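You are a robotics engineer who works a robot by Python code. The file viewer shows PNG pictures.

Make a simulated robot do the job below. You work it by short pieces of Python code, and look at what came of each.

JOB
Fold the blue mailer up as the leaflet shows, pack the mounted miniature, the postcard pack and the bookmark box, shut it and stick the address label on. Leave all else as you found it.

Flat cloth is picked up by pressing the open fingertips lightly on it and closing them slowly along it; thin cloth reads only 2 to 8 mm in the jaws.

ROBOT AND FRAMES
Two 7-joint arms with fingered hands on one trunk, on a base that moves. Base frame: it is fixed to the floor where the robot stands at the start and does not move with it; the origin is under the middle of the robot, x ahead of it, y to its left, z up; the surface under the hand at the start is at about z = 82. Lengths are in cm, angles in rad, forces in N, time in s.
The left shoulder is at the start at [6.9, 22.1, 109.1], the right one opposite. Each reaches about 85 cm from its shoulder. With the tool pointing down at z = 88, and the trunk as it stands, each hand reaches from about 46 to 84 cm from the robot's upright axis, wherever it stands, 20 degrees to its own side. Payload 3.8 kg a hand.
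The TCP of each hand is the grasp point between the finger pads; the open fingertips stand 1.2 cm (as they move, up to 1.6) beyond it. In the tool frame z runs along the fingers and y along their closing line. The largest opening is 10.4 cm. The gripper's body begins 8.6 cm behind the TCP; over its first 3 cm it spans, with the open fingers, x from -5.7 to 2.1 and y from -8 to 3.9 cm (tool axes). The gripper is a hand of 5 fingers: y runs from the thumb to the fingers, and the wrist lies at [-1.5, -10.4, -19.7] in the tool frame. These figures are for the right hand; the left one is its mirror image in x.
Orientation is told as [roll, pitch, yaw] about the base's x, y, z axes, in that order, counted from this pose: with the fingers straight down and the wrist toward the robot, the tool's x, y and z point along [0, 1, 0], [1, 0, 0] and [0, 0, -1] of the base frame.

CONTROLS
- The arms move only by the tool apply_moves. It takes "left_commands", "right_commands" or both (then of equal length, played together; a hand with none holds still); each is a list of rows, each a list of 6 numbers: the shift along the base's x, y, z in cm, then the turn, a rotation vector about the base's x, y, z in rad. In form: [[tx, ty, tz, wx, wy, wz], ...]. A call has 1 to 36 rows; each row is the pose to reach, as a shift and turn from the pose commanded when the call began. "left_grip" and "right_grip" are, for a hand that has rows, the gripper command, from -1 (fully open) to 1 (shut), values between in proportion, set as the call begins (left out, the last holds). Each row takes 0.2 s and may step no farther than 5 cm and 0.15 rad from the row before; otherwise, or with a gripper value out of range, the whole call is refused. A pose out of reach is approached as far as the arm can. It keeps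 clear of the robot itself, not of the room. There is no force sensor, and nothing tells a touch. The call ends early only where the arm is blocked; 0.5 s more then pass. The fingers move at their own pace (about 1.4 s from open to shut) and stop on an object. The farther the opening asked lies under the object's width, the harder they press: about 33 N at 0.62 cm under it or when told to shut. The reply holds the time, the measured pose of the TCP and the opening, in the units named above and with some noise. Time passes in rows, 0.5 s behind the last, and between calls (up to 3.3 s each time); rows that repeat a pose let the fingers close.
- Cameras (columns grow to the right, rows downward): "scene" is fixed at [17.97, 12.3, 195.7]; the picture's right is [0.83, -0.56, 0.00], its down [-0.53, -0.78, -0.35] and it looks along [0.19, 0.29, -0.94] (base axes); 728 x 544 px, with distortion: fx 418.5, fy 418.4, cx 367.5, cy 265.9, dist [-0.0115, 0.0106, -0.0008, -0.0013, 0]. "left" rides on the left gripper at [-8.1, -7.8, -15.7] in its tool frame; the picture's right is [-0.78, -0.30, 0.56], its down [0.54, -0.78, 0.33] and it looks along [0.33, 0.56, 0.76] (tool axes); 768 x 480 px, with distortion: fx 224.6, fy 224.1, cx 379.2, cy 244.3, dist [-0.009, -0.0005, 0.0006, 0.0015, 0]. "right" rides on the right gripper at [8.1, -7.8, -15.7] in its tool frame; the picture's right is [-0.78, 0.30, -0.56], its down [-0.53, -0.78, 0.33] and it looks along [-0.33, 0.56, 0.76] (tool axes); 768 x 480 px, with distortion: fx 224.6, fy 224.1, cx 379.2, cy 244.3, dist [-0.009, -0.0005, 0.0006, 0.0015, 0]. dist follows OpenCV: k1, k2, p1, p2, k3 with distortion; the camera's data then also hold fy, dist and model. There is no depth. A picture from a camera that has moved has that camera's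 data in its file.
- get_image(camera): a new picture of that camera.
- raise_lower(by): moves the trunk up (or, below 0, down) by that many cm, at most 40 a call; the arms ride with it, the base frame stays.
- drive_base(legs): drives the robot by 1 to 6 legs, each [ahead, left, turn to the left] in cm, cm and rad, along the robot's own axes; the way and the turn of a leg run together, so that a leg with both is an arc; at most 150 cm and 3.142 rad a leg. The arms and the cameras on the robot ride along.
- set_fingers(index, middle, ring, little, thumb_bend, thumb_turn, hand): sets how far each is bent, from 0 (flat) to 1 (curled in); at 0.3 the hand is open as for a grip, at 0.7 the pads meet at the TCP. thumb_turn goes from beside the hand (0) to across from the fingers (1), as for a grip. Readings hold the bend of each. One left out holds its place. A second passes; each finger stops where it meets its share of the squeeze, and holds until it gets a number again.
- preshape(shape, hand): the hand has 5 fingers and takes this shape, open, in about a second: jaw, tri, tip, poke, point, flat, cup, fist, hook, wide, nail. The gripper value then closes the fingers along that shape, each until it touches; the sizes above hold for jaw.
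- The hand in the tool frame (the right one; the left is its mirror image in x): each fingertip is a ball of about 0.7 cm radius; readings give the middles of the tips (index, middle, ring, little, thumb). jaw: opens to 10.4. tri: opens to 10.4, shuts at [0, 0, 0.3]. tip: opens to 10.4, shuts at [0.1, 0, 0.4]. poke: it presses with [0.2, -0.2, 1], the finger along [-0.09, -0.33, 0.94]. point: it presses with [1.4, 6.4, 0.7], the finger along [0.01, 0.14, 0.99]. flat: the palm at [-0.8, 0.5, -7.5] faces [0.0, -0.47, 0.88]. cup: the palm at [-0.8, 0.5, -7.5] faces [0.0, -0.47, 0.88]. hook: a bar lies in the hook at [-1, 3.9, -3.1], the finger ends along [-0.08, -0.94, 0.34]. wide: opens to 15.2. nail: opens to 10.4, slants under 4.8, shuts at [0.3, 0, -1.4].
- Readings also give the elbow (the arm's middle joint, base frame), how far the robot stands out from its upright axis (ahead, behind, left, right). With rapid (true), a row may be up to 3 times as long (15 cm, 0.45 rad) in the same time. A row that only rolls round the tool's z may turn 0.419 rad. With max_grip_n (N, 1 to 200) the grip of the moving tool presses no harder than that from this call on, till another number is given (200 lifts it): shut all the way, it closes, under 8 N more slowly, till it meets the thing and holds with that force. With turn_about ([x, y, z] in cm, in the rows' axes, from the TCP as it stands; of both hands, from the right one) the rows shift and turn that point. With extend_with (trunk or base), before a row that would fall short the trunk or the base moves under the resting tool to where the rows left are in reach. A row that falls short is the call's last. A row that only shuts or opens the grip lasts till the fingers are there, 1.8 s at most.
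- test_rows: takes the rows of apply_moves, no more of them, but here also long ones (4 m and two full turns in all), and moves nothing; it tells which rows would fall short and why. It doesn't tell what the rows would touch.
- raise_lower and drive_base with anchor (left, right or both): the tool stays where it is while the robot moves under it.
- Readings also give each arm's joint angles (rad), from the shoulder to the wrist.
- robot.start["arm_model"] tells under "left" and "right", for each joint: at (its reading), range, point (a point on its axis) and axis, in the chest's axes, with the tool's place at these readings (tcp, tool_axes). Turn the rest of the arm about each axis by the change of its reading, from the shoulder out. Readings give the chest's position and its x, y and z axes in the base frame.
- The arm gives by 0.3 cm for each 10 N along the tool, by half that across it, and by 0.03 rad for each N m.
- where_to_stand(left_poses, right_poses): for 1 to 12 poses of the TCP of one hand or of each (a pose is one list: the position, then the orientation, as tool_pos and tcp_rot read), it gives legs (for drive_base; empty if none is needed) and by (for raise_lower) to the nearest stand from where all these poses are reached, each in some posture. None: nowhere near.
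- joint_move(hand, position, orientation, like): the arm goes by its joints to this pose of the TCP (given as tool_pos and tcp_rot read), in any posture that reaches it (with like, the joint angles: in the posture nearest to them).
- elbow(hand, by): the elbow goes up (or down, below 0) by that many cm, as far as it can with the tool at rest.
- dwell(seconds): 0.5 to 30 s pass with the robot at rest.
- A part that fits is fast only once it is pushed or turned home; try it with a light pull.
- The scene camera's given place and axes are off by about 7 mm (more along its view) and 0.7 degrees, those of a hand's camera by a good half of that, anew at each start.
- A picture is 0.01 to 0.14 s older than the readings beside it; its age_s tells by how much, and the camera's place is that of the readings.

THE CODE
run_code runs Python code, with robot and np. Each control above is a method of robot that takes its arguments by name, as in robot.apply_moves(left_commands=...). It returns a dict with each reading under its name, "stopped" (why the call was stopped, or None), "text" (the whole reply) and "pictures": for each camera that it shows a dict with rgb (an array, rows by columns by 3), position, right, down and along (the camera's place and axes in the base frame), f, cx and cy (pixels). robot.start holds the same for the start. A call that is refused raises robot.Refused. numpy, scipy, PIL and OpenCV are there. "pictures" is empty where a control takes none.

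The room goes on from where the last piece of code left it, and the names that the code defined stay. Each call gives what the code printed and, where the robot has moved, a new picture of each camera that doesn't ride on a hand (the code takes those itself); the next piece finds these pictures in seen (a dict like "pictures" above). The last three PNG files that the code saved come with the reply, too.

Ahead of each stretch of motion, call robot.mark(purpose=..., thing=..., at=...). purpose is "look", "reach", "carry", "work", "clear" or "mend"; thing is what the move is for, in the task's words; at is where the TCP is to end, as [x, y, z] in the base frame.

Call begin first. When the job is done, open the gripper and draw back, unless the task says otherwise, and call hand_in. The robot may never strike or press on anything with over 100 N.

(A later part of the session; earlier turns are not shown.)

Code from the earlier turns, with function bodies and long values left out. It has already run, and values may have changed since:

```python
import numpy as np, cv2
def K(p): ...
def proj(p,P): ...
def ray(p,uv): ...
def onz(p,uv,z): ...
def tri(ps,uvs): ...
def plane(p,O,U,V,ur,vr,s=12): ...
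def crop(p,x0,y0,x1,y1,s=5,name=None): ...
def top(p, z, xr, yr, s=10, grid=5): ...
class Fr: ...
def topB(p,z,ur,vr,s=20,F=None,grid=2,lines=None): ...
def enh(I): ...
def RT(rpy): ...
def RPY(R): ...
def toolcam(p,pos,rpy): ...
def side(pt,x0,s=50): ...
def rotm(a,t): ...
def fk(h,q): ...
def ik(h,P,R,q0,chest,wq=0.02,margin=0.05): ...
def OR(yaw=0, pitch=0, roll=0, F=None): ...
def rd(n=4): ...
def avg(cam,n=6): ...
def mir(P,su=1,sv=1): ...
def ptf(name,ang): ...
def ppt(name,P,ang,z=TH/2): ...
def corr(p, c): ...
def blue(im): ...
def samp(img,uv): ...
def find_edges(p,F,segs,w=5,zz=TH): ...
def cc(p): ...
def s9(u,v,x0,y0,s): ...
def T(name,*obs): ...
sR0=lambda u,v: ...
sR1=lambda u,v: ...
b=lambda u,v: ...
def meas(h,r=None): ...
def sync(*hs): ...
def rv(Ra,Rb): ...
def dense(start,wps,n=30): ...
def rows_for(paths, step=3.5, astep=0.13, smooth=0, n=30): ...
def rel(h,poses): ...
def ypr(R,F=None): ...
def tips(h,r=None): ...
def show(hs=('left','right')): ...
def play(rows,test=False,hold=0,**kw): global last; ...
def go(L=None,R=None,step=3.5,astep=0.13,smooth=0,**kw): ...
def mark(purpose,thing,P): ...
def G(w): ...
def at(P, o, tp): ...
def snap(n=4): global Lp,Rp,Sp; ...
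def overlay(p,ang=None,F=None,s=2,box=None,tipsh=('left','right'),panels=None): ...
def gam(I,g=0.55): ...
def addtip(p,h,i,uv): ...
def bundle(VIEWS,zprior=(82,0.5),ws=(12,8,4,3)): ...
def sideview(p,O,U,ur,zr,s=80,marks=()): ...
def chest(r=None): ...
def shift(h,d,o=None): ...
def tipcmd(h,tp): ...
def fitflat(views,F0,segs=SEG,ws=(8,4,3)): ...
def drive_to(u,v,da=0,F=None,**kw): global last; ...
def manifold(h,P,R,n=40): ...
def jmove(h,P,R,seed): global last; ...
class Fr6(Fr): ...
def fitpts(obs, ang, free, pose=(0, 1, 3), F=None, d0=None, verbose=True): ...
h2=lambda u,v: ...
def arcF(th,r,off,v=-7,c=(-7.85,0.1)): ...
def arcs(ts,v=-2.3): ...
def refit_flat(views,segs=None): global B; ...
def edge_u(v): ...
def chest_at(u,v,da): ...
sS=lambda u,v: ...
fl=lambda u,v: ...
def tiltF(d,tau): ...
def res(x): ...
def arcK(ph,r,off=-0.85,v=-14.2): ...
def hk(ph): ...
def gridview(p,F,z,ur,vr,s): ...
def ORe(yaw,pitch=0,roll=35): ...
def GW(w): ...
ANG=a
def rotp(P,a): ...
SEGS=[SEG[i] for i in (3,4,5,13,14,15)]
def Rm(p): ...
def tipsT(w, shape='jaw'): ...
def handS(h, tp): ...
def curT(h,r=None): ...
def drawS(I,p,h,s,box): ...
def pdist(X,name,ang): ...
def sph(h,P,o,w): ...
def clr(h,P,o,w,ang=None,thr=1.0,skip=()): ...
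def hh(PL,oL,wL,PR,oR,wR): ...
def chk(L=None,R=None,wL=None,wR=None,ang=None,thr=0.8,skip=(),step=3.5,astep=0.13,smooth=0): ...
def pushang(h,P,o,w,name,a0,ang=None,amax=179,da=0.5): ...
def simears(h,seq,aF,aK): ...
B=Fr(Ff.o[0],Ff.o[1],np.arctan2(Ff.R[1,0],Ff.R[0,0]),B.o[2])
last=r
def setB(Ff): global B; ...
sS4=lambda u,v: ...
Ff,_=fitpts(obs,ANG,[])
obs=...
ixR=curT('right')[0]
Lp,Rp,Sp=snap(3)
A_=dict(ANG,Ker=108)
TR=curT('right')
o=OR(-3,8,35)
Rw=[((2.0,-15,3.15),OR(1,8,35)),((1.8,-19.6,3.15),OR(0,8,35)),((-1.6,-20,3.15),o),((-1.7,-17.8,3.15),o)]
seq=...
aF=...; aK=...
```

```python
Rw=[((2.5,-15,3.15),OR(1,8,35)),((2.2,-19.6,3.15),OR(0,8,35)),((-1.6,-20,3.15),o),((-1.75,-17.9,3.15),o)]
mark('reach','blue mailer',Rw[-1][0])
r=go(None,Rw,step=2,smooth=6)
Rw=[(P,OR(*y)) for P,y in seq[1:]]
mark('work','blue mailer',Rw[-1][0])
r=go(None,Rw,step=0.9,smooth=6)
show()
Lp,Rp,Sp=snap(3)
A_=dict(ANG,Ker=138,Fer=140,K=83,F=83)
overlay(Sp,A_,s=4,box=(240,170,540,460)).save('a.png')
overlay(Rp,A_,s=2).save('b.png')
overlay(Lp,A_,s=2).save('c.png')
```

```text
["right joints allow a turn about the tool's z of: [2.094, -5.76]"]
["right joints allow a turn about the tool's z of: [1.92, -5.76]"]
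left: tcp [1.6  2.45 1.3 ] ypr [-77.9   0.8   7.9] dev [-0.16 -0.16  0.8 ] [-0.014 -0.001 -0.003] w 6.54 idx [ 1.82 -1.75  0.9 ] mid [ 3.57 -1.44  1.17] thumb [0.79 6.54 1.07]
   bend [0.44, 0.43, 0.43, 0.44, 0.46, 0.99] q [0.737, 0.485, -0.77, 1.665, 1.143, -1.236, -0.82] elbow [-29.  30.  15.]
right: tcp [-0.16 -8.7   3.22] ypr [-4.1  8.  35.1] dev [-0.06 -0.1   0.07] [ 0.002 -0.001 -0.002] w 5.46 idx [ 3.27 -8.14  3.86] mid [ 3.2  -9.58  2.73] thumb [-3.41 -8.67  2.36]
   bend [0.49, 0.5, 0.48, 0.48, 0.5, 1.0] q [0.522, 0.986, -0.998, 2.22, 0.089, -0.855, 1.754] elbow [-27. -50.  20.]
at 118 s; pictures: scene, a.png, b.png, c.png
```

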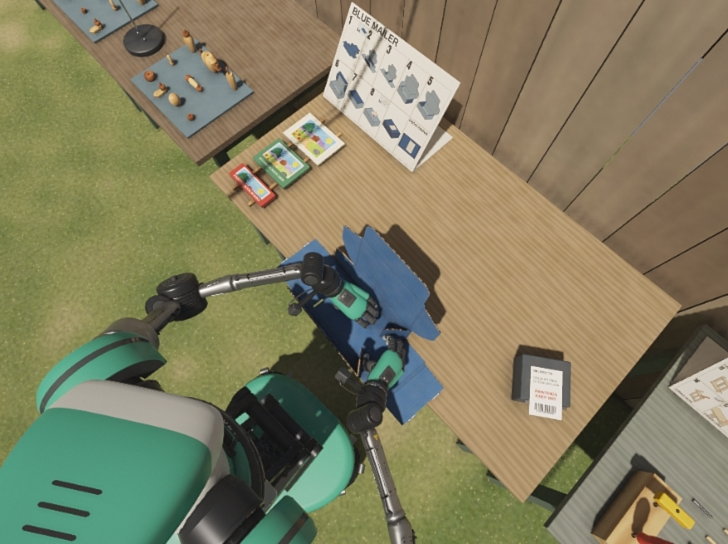

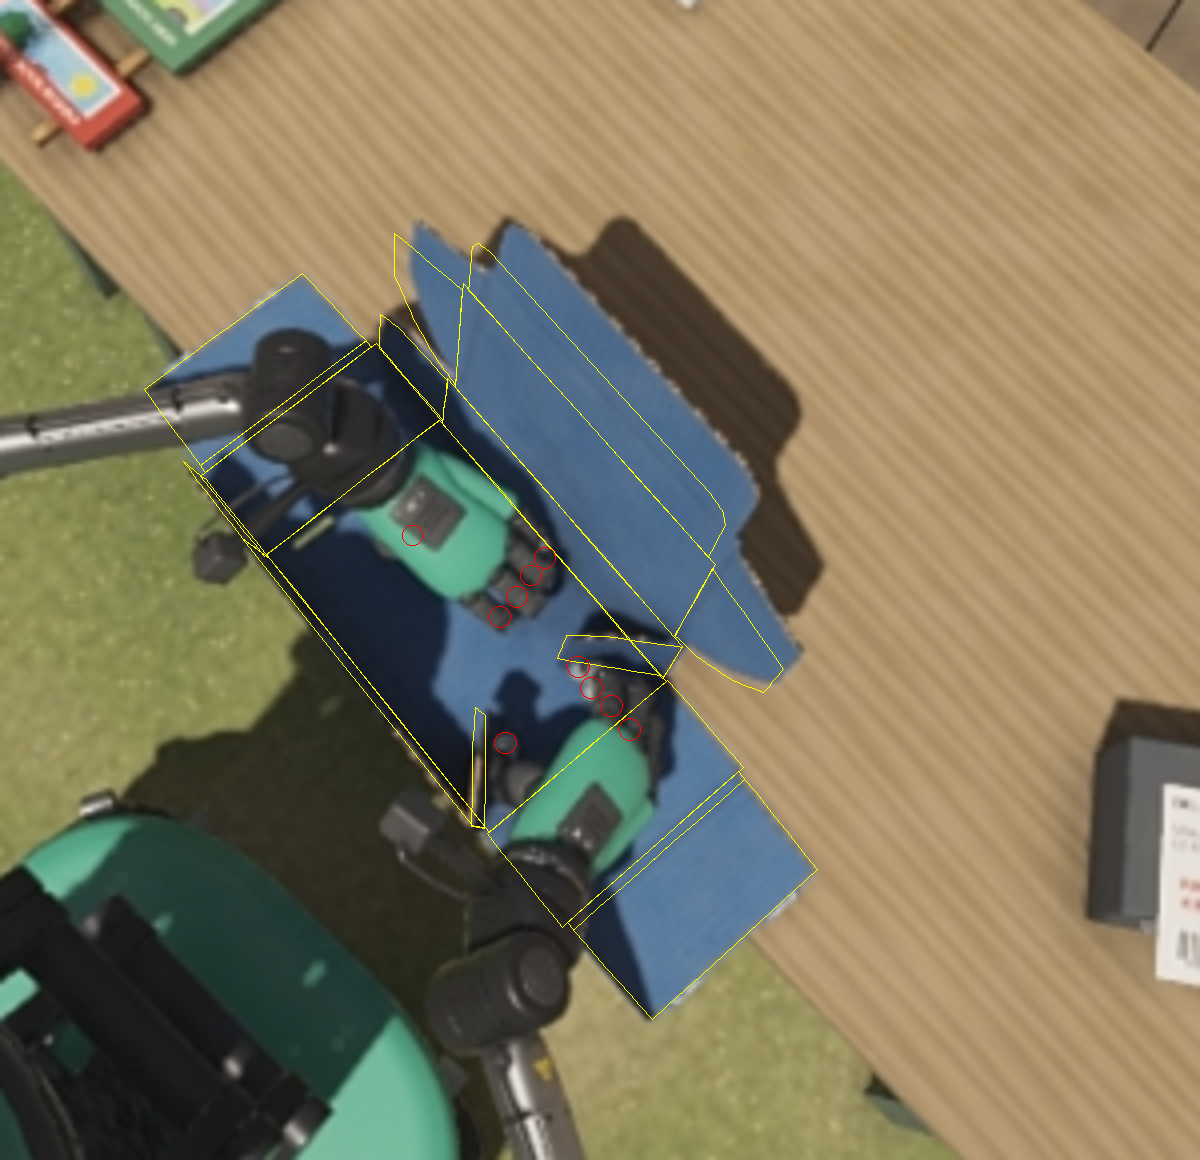

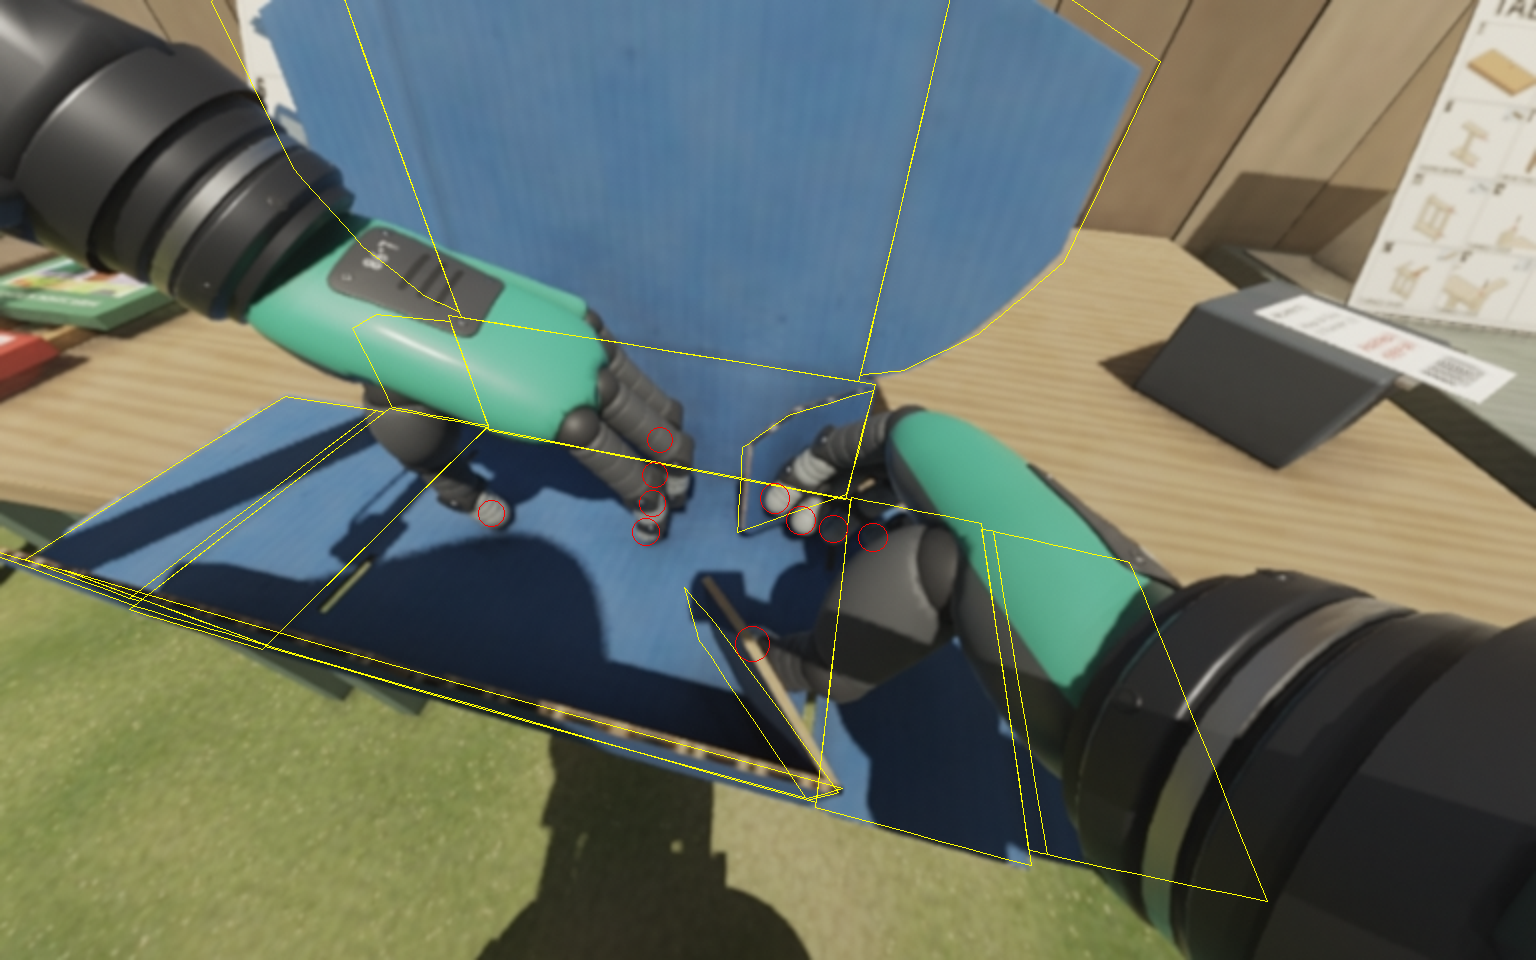

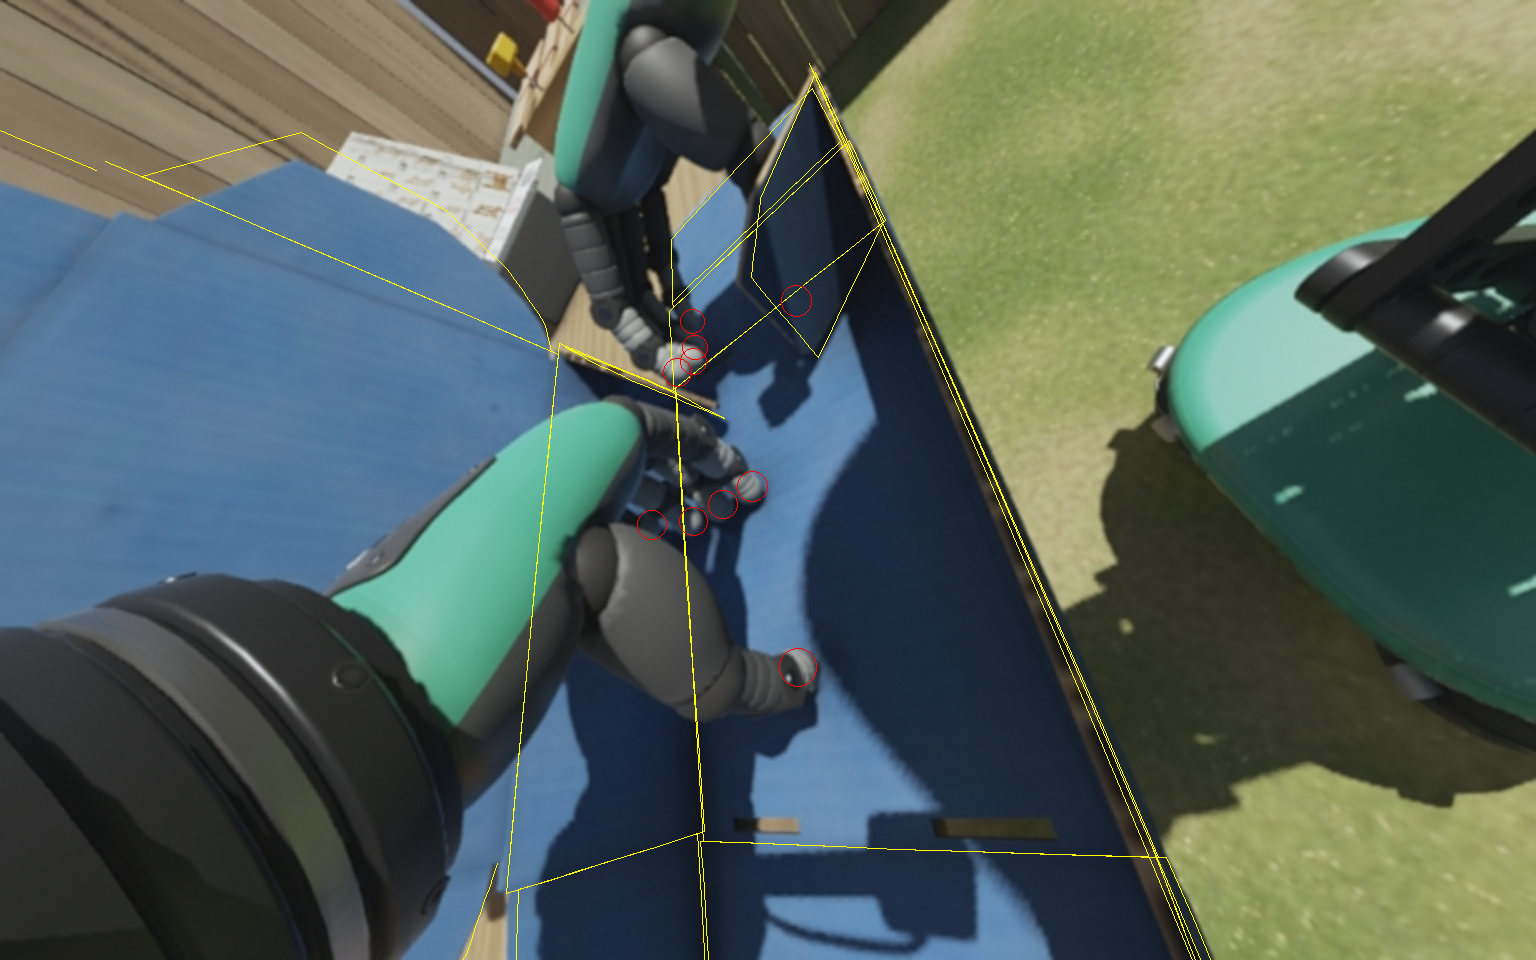

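```python
mark('work','blue mailer',(-0.1,-8.1,3.15))
r=go(None,[((-0.15,-8.1,3.15),OR(-4,8,35))],hold=1)
mark('clear','blue mailer',(0,-13.6,3.6))
r=go(None,[((0,-13.6,3.6),OR(-3,8,35))],step=1.4)
show()
Lp,Rp,Sp=snap(3)
A_=dict(ANG,Ker=94,Fer=94,K=86,F=86)
overlay(Sp,A_,s=4,box=(240,170,540,460)).save('a.png')
overlay(Rp,A_,s=2).save('b.png')
overlay(Lp,A_,s=2).save('c.png')
```

```text
["right joints allow a turn about the tool's z of: [1.92, -5.76]"]
["right joints allow a turn about the tool's z of: [2.094, -5.76]"]
left: tcp [1.59 2.46 1.3 ] ypr [-77.9   0.8   7.9] dev [-0.17 -0.15  0.8 ] [-0.014 -0.001 -0.003] w 6.54 idx [ 1.82 -1.74  0.9 ] mid [ 3.56 -1.43  1.17] thumb [0.78 6.55 1.07]
   bend [0.44, 0.43, 0.43, 0.44, 0.46, 0.99] q [0.735, 0.483, -0.771, 1.662, 1.143, -1.234, -0.822] elbow [-29.  29.  16.]
right: tcp [ -0.08 -13.76   3.61] ypr [-3.1  7.8 34.8] dev [-0.08 -0.16  0.01] [-0.003  0.003 -0.002] w 5.78 idx [  3.5  -13.23   3.95] mid [  3.29 -14.58   3.11] thumb [ -3.57 -13.46   2.85]
   bend [0.47, 0.5, 0.48, 0.48, 0.47, 1.0] q [0.496, 1.185, -0.967, 2.248, 0.15, -0.698, 1.784] elbow [-29. -54.  24.]
at 120 s; pictures: scene, a.png, b.png, c.png
```

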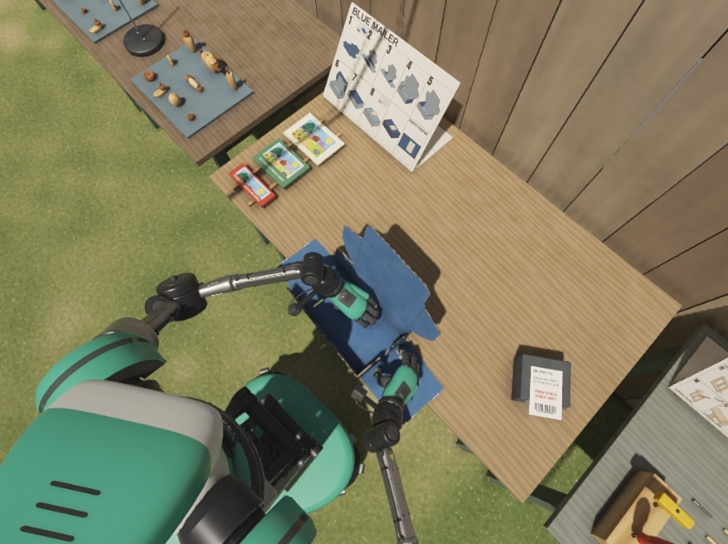

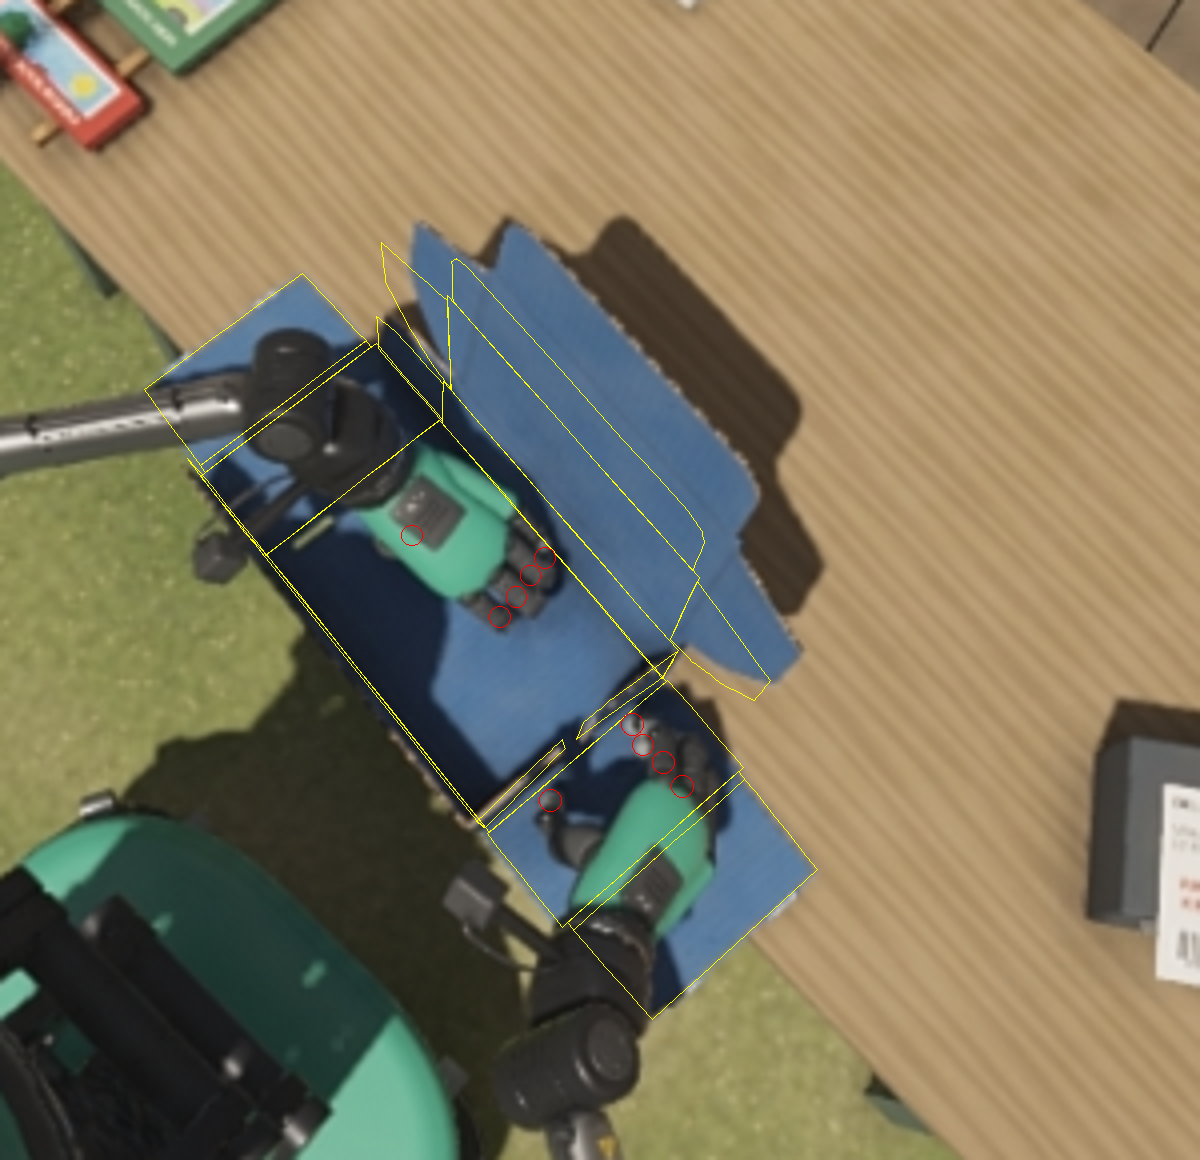

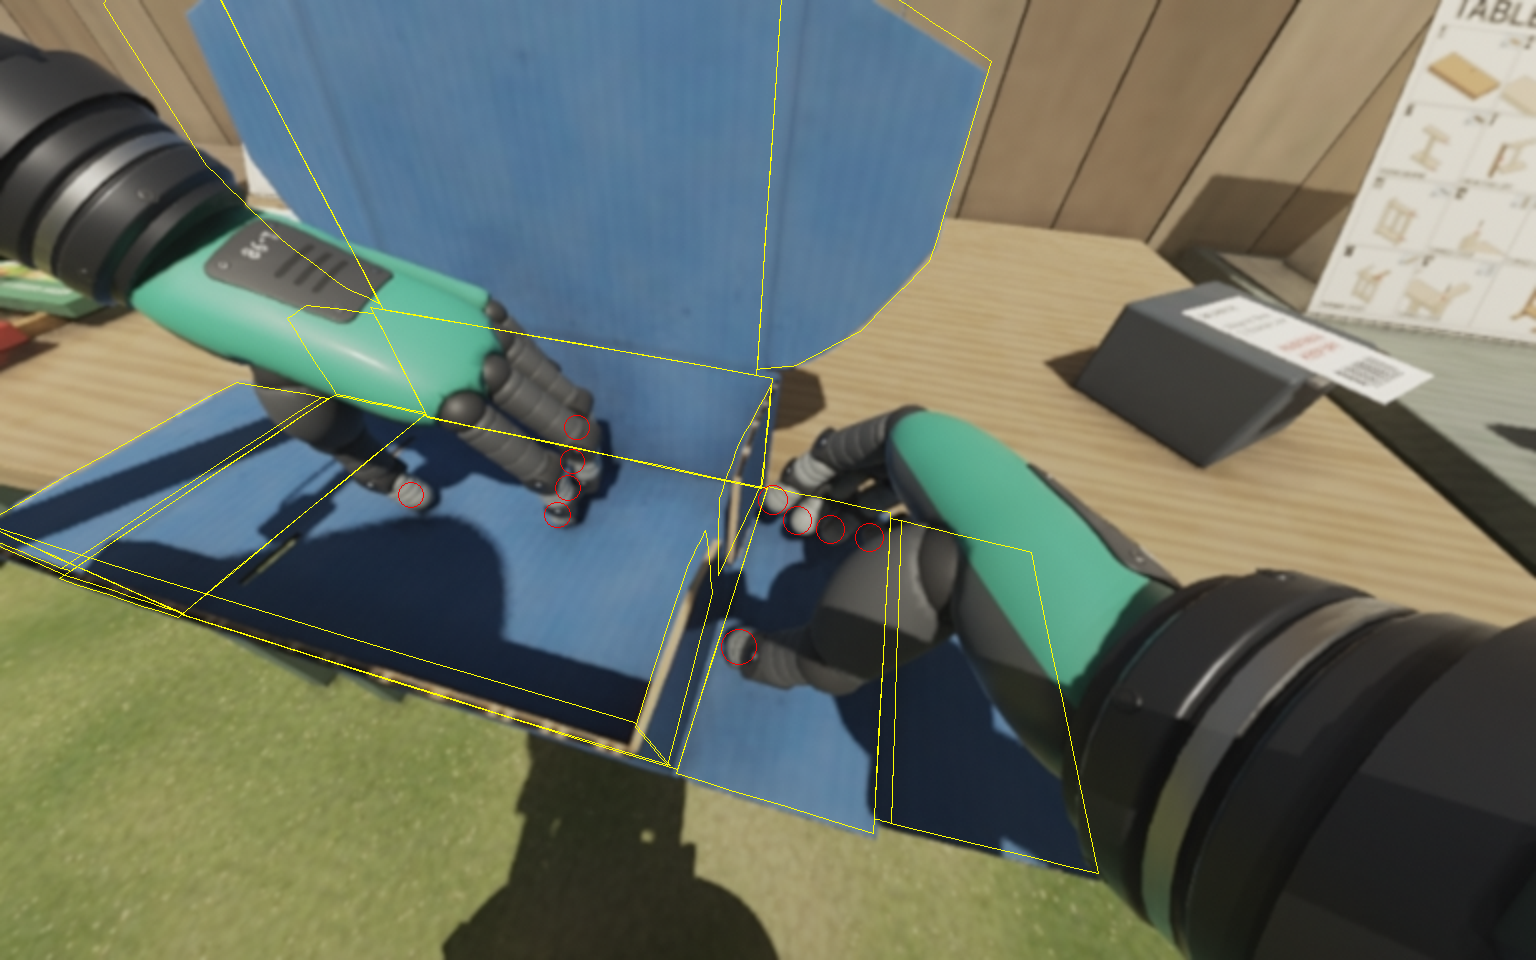

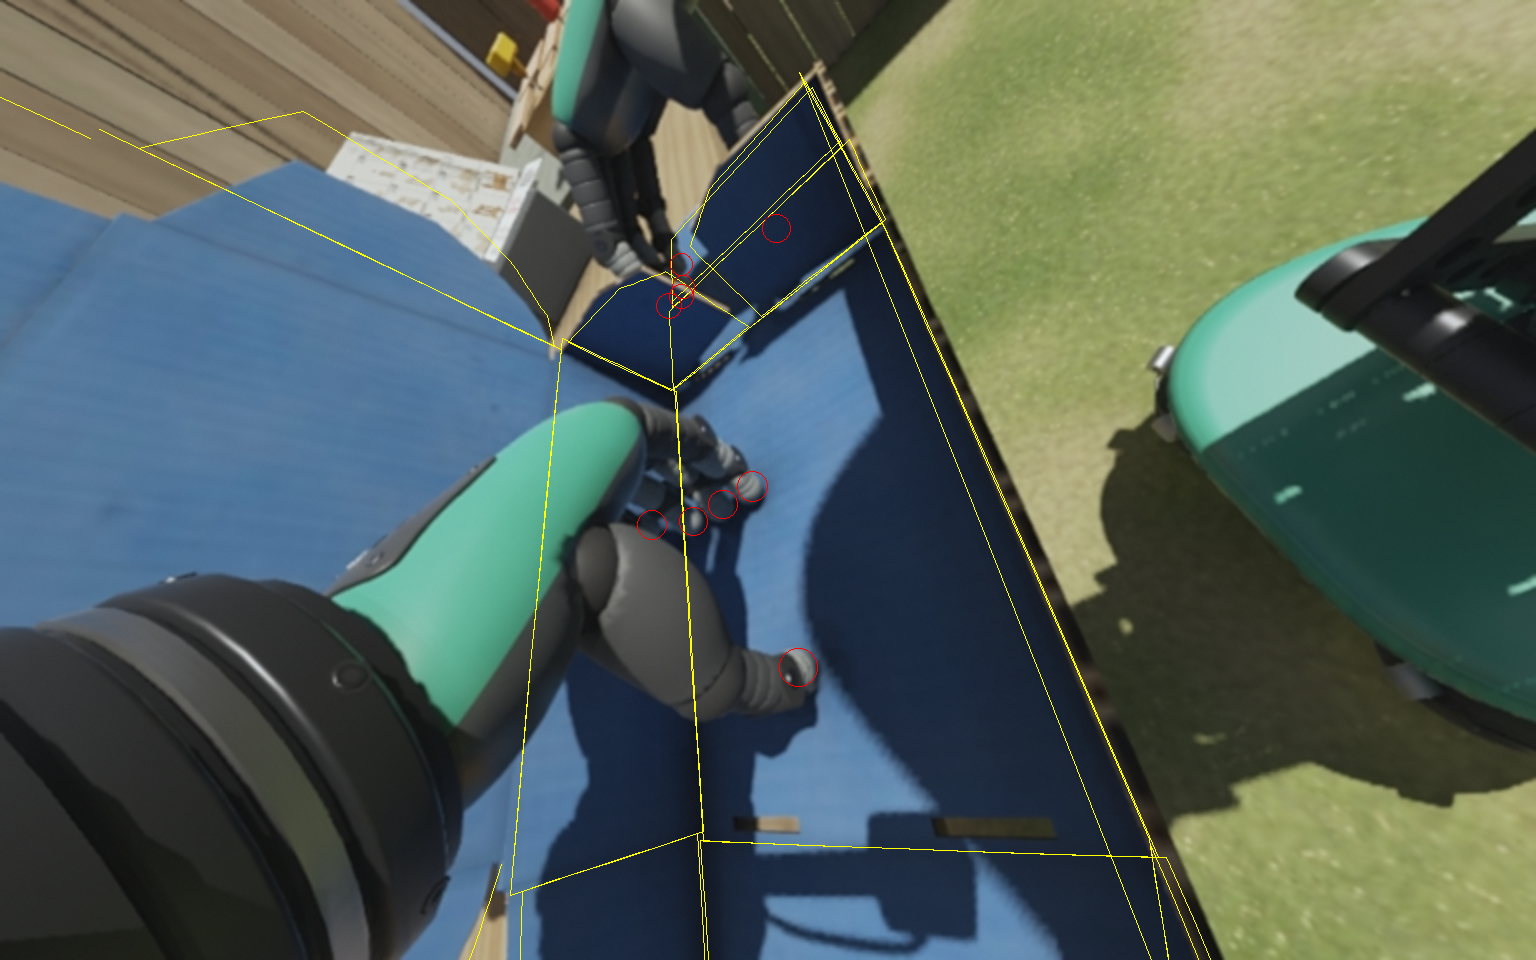

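```python
obs=[(Lp,'Fer',(-13.55,-19.2),h2(697,228)),(Lp,'Fer',(-14.7,-16.9),h2(718,165)),(Lp,'F',(-15.35,-11.88),h2(820,63)),(Lp,'Ker',(13.55,-19.2),h2(652,272)),(Lp,'Ker',(8.1,-19.2),h2(728,310)),(Lp,'K',(15.35,-11.88),h2(553,345)),(Rp,'F',(-15.35,-11.88),h2(633,750)),(Rp,'Fer',(-13.55,-19.2),h2(712,545)),(Rp,'Ker',(8.1,-19.2),h2(730,562)),(Lp,'Dr',(27.4,-17.6),h2(296,161)),(Rp,'Dr',(27.4,-17.6),h2(985,73)),(Sp,'Dr',(27.4,-17.6),sS4(802,650)),(Sp,'Dl',(27.4,17.6),sS4(416,221))]
_,A_=fitpts(obs,dict(ANG,Fer=90,Ker=90),['F','K','L','Fer','Ker'],pose=()); ANG.update(A_)
Lw=[((1.4,3.5,3.8),OR(-80,0,8)),((1.0,13,4.2),OR(-80,0,5)),((1.5,24,4),OR(-48,4,-14)),((5.2,23,3.3),OR(0,8,-35)),((6.2,19.3,3.15),OR(3,8,-35))]
Rw=[((0,-14.3,8),OR(8,6,30)),((0.3,-12,11.5),OR(35,3,15)),((0.8,-4,10),OR(68,0,-2)),((1.4,-1.3,4),OR(80,0,-8)),((1.4,-1.3,1.8),OR(80,0,-8))]
chk(Lw,Rw,wL=5.5,wR=7,smooth=8)
```

```text
pose [0. 0. 0. 0. 0. 0.] {'F': 81.2, 'K': 78.9, 'L': 1.6, 'Fer': 90.7, 'Ker': 90.1} res [-4.5 -1.7 -2.5  1.6 -2.6 -2.5 -5.4 -3.1  3.   1.7  1.5  2.2 -4.2 -0.  -0.  -5.2 -0.5  2.   2.1  0.3 -2.5 -2.4  0.1  0.7 -0.7 -0.1]
 0 L[1.5 3.2 2.5]  []  R[ -0.  -14.    6.3]  ['Ker:IDXtip 0.37']   
 1 L[1.4 4.6 3.7]  []  R[  0.  -14.    8.3]  ['Ker:IDXtip 0.30']   
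 2 L[1.3 6.6 3.9]  []  R[  0.1 -13.5   9.2]  ['Ker:MIDtip 0.70']   
 3 L[1.2 8.9 4. ]  []  R[  0.2 -13.   10. ]  []   
 4 L[ 1.1 11.2  4.1]  []  R[  0.2 -12.4  10.8]  []   
 5 L[ 1.1 13.5  4.2]  []  R[  0.3 -11.4  11.2]  []   
 6 L[ 1.1 15.6  4.2]  []  R[  0.4 -10.1  11.1]  []   
 7 L[ 1.2 17.8  4.1]  []  R[ 0.5 -8.5 10.8]  []   
 8 L[ 1.3 19.9  4.1]  ['Kel:lit 0.68']  R[ 0.6 -7.  10.6]  []   
 9 L[ 1.4 22.   4. ]  []  R[ 0.7 -5.5 10.2]  []   
10 L[ 1.8 23.2  4. ]  []  R[ 0.8 -4.3  9.6]  []   
11 L[ 2.1 23.7  3.9]  []  R[ 0.9 -3.6  9. ]  []   
12 L[ 2.6 23.7  3.8]  []  R[ 1.  -3.2  8.2]  []   
13 L[ 3.1 23.6  3.7]  []  R[ 1.1 -2.8  7.3]  []   
14 L[ 3.7 23.4  3.6]  []  R[ 1.2 -2.4  6.5]  []   
15 L[ 4.2 23.3  3.5]  []  R[ 1.2 -2.   5.6]  []   
16 L[ 4.7 23.1  3.4]  []  R[ 1.3 -1.7  4.8]  []   
17 L[ 5.2 22.5  3.3]  []  R[ 1.4 -1.4  3.9]  []   
18 L[ 6.2 19.3  3.2]  ['Kel:IDXtip 0.32']  R[ 1.4 -1.3  1.8]  ['base:IDXtip 0.50']   
left [ 0.43  0.84 -0.46  1.68  1.25 -0.7   0.31]
right [ 1.07  0.65 -1.26  1.78  1.11 -0.93 -0.26]
at 120 s; pictures: none, as the robot has not moved
```

```python
Lw2=Lw[:-1]+[((6.0,21,3.2),OR(2,8,-35)),((6.3,19.0,3.15),OR(3,8,-35))]
Rw2=Rw[:-1]+[((1.4,-1.3,2.0),OR(80,0,-8)),((1.4,-1.3,0.55),OR(80,0,-8))]
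mark('reach','blue mailer',Lw2[-1][0])
r=go(Lw2,Rw2,step=[3,3.5,3.5,3,2,0.8],smooth=6,left_grip=G(5.5),right_grip=GW(7))
show(); print(last['right_shape'])
Lp,Rp,Sp=snap(3)
Ff=fitflat([Lp,Rp,Sp],B,SEGS,ws=(8,5,3)); print(np.round(B.l(Ff.o),2),np.degrees(Ff.a-B.a))
overlay(Sp,ANG,s=4,box=(240,170,540,460)).save('a.png')
overlay(Rp,ANG,s=2).save('b.png')
overlay(Lp,ANG,s=2).save('c.png')
```

```text
["left joints allow a turn about the tool's z of: [1.745, -2.967]", "right joints allow a turn about the tool's z of: [2.443, -2.793]"]
left: tcp [ 6.4  18.87  3.32] ypr [  2.9   8.  -35.1] dev [ 0.1  -0.13  0.17] [-0.001 -0.    -0.001] w 5.56 idx [ 9.8  18.32  3.74] mid [ 9.87 19.72  2.89] thumb [ 2.81 18.55  2.57]
   bend [0.49, 0.49, 0.49, 0.49, 0.47, 1.0] q [0.382, 0.735, -0.349, 1.679, 1.189, -0.784, 0.265] elbow [-39.  35.  15.]
right: tcp [ 1.52 -1.49  1.37] ypr [80.1  0.9 -8.2] dev [ 0.12 -0.19  0.82] [ 0.014 -0.006  0.001] w 6.85 idx [1.69 2.64 0.83] mid [3.45 2.5  1.19] thumb [ 0.81 -5.7   0.98]
   bend [0.44, 0.43, 0.43, 0.45, 0.44, 0.99] q [1.087, 0.663, -1.302, 1.773, 1.126, -0.878, -0.264] elbow [-16. -41.  23.]
wide
[5, 9, 30] 0.8916868102789074
[-0.13  0.03  0.  ] -0.3216787978153983
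at 126 s; pictures: scene, a.png, b.png, c.png
```

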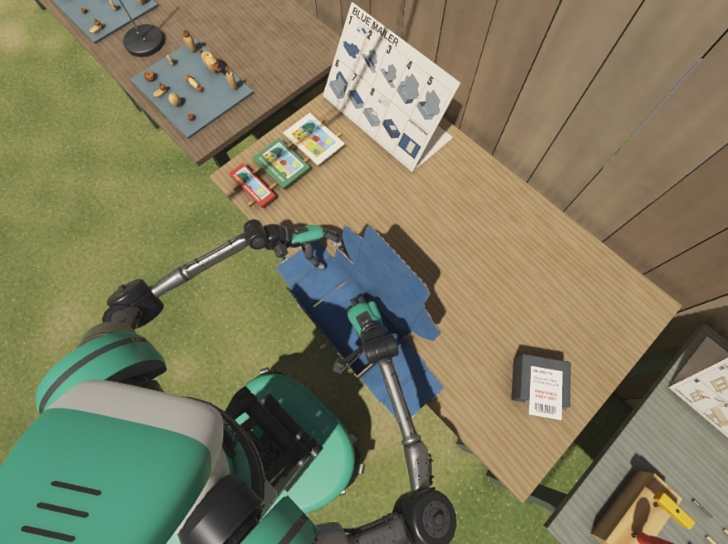

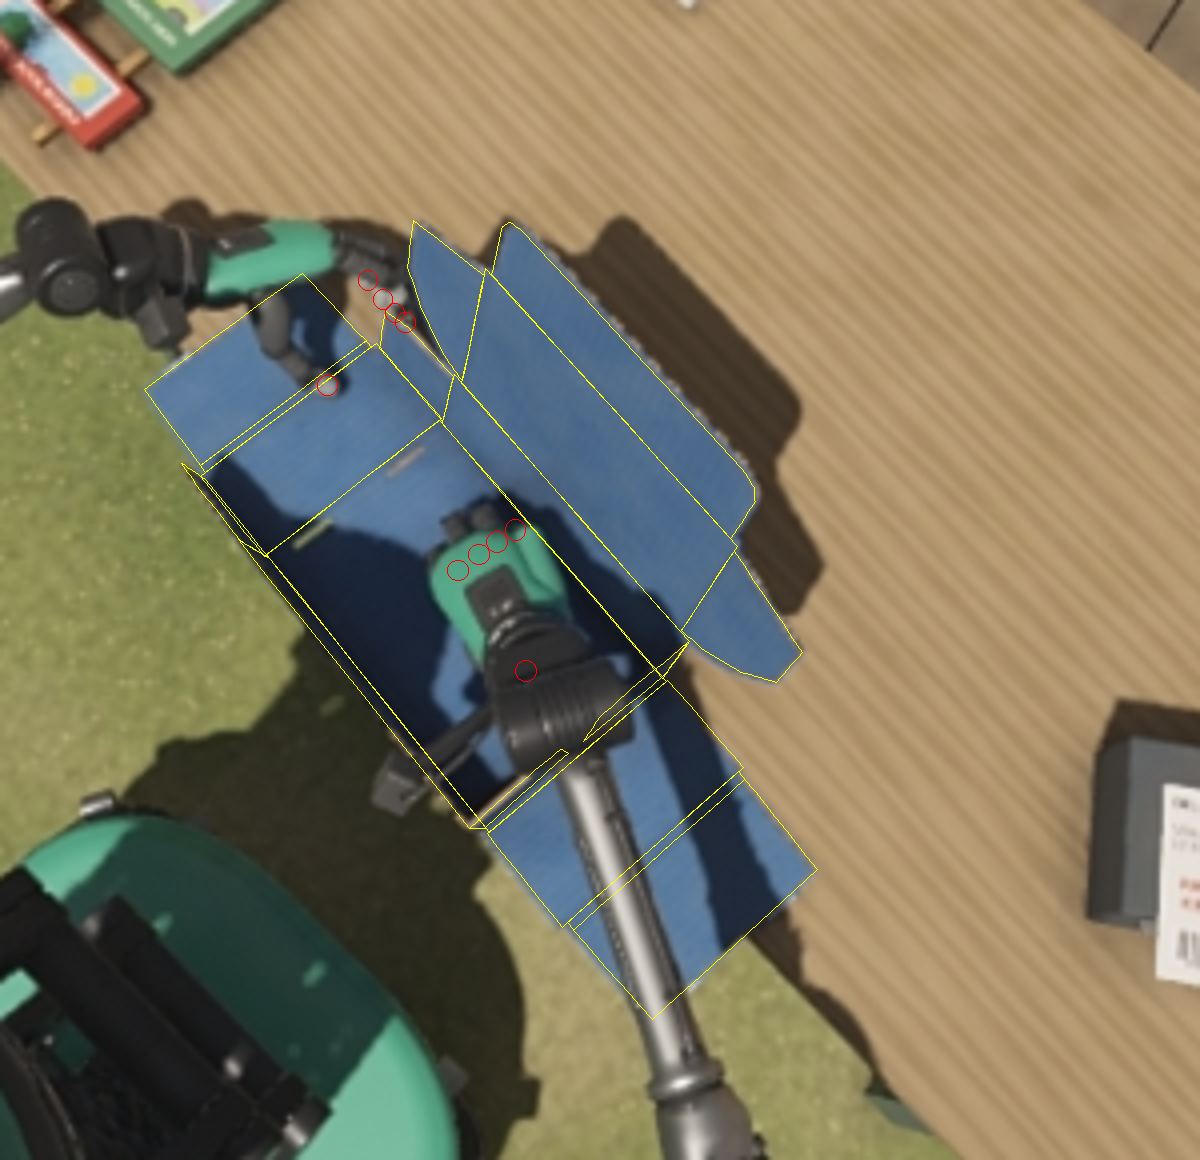

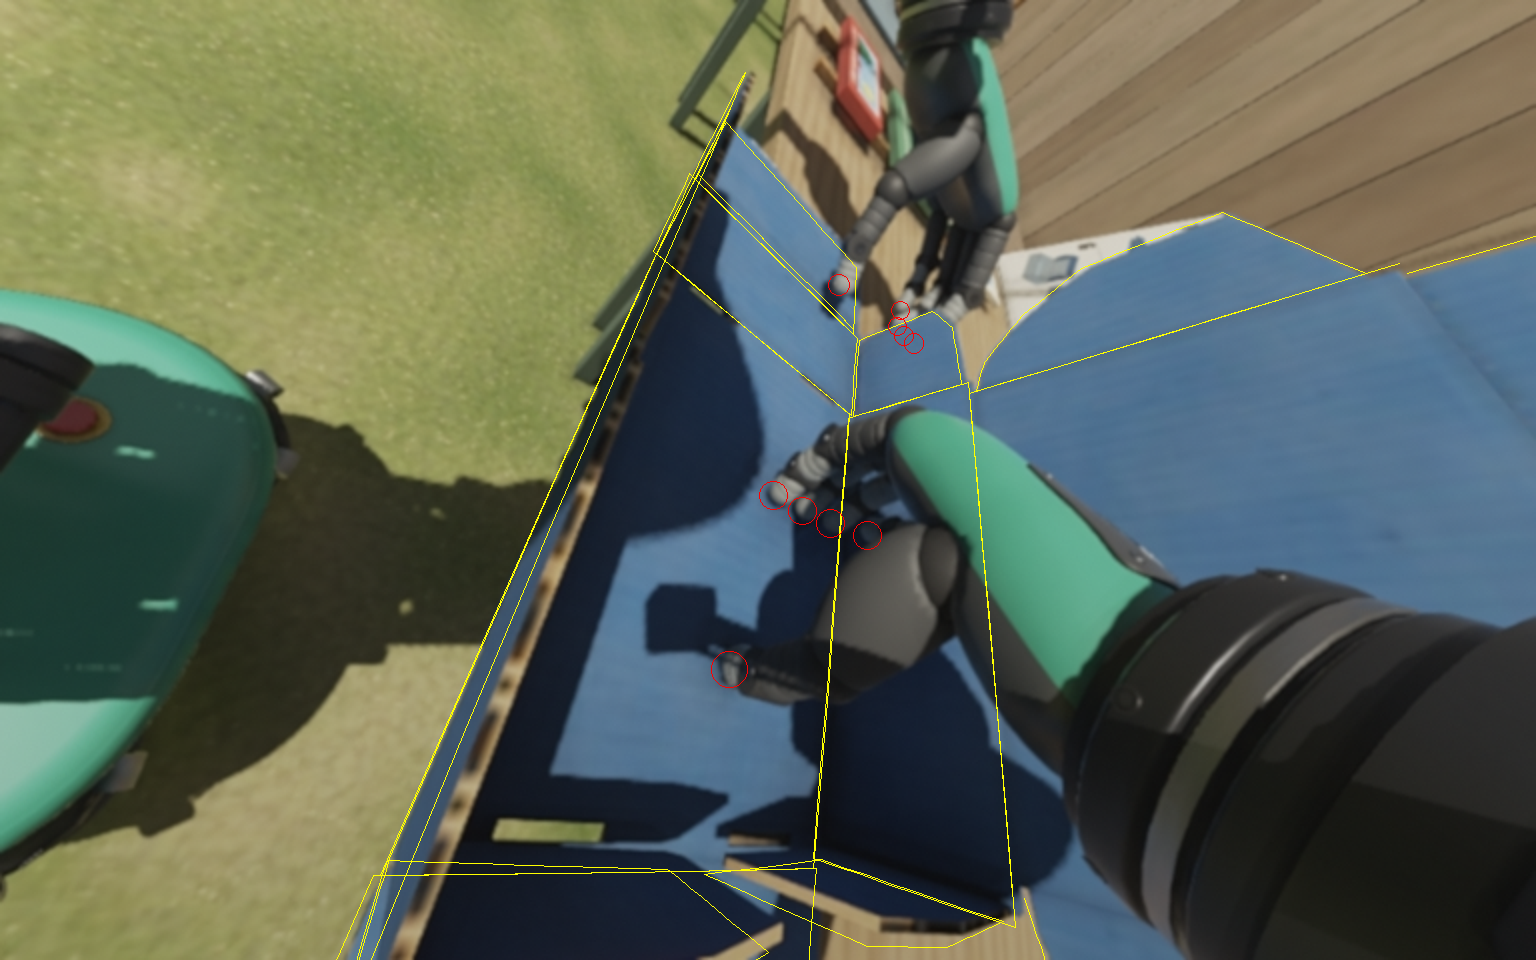

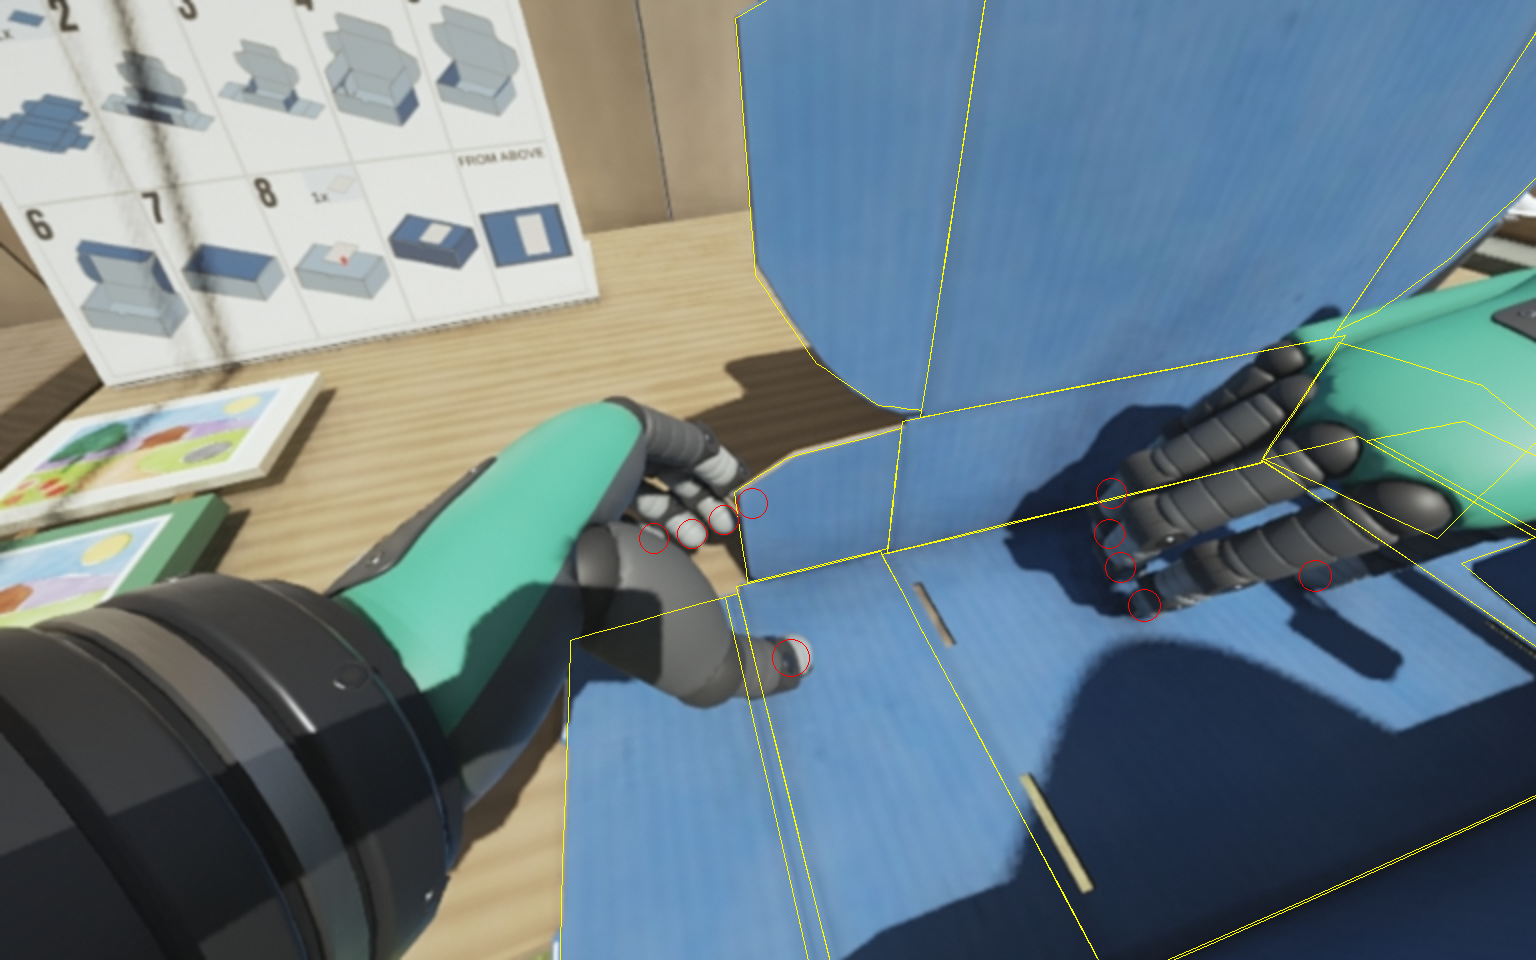

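```python
TL=curT('left'); ixL=TL[0]*[-1,1,1]; thL=TL[4]*[-1,1,1]
pts=[(8.3,18.05),(6.4,17.45),(4.8,16.2),(3.7,14.6),(3.3,12.9),(3.4,11.4)]
Lw=[at((u,v,3.55),OR(3,8,-35),ixL) for u,v in pts]
a=0
for P,o in Lw:
    a,who=pushang('left',P,o,TL,'Kel',a,ang=dict(ANG,K=86)); print(np.round(P,2),a,who,clr('left',P,o,TL,thr=0.8,skip=('Kel',)))
mark('work','blue mailer',Lw[-1][0])
r=go(Lw,None,step=1.0,smooth=6)
show()
Lp,Rp,Sp=snap(3)
Ff=fitflat([Lp,Rp,Sp],B,SEGS,ws=(8,5,3)); print(np.round(B.l(Ff.o),2),np.degrees(Ff.a-B.a))
A_=dict(ANG,Kel=105)
overlay(Sp,A_,s=4,box=(240,170,540,460)).save('a.png')
overlay(Rp,A_,s=2).save('b.png')
overlay(Lp,A_,s=2).save('c.png')
```

```text
[ 4.9  18.6   3.13] 5.0 ('IDXtip', array([11.3, 18. ])) []
[ 3.   18.    3.13] 24.5 ('IDXtip', array([11.1, 17.6])) []
[ 1.4  16.75  3.13] 45.5 ('IDXtip', array([11. , 17.2])) []
[ 0.3  15.15  3.13] 67.5 ('IDXtip', array([11. , 16.9])) []
[-0.1  13.45  3.13] 88.0 ('IDXtip', array([10.9, 16.6])) []
[ 0.   11.95  3.13] 106.5 ('IDXtip', array([10.9, 16.4])) []
["left joints allow a turn about the tool's z of: [3.316, -1.571]"]
left: tcp [ 0.12 12.05  3.36] ypr [  3.1   8.1 -35. ] dev [0.12 0.1  0.23] [ 0.001 -0.001  0.002] w 5.6 idx [ 3.52 11.51  3.78] mid [ 3.58 12.92  2.93] thumb [-3.47 11.72  2.61]
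   bend [0.49, 0.49, 0.49, 0.49, 0.47, 1.0] q [0.155, 0.737, -0.33, 2.009, 0.887, -0.768, 0.559] elbow [-44.  35.  14.]
right: tcp [ 1.54 -1.47  1.35] ypr [80.2  0.6 -8.2] dev [ 0.14 -0.17  0.8 ] [ 0.01  -0.005  0.003] w 6.91 idx [1.76 2.84 0.9 ] mid [3.46 2.52 1.16] thumb [ 0.84 -5.69  0.97]
   bend [0.43, 0.43, 0.43, 0.45, 0.44, 0.99] q [1.089, 0.66, -1.304, 1.772, 1.124, -0.883, -0.262] elbow [-16. -41.  23.]
[11, 1, 26] 0.7182086187506816
[-0.27  0.05  0.  ] -0.3054317990157883
at 128 s; pictures: scene, a.png, b.png, c.png
```

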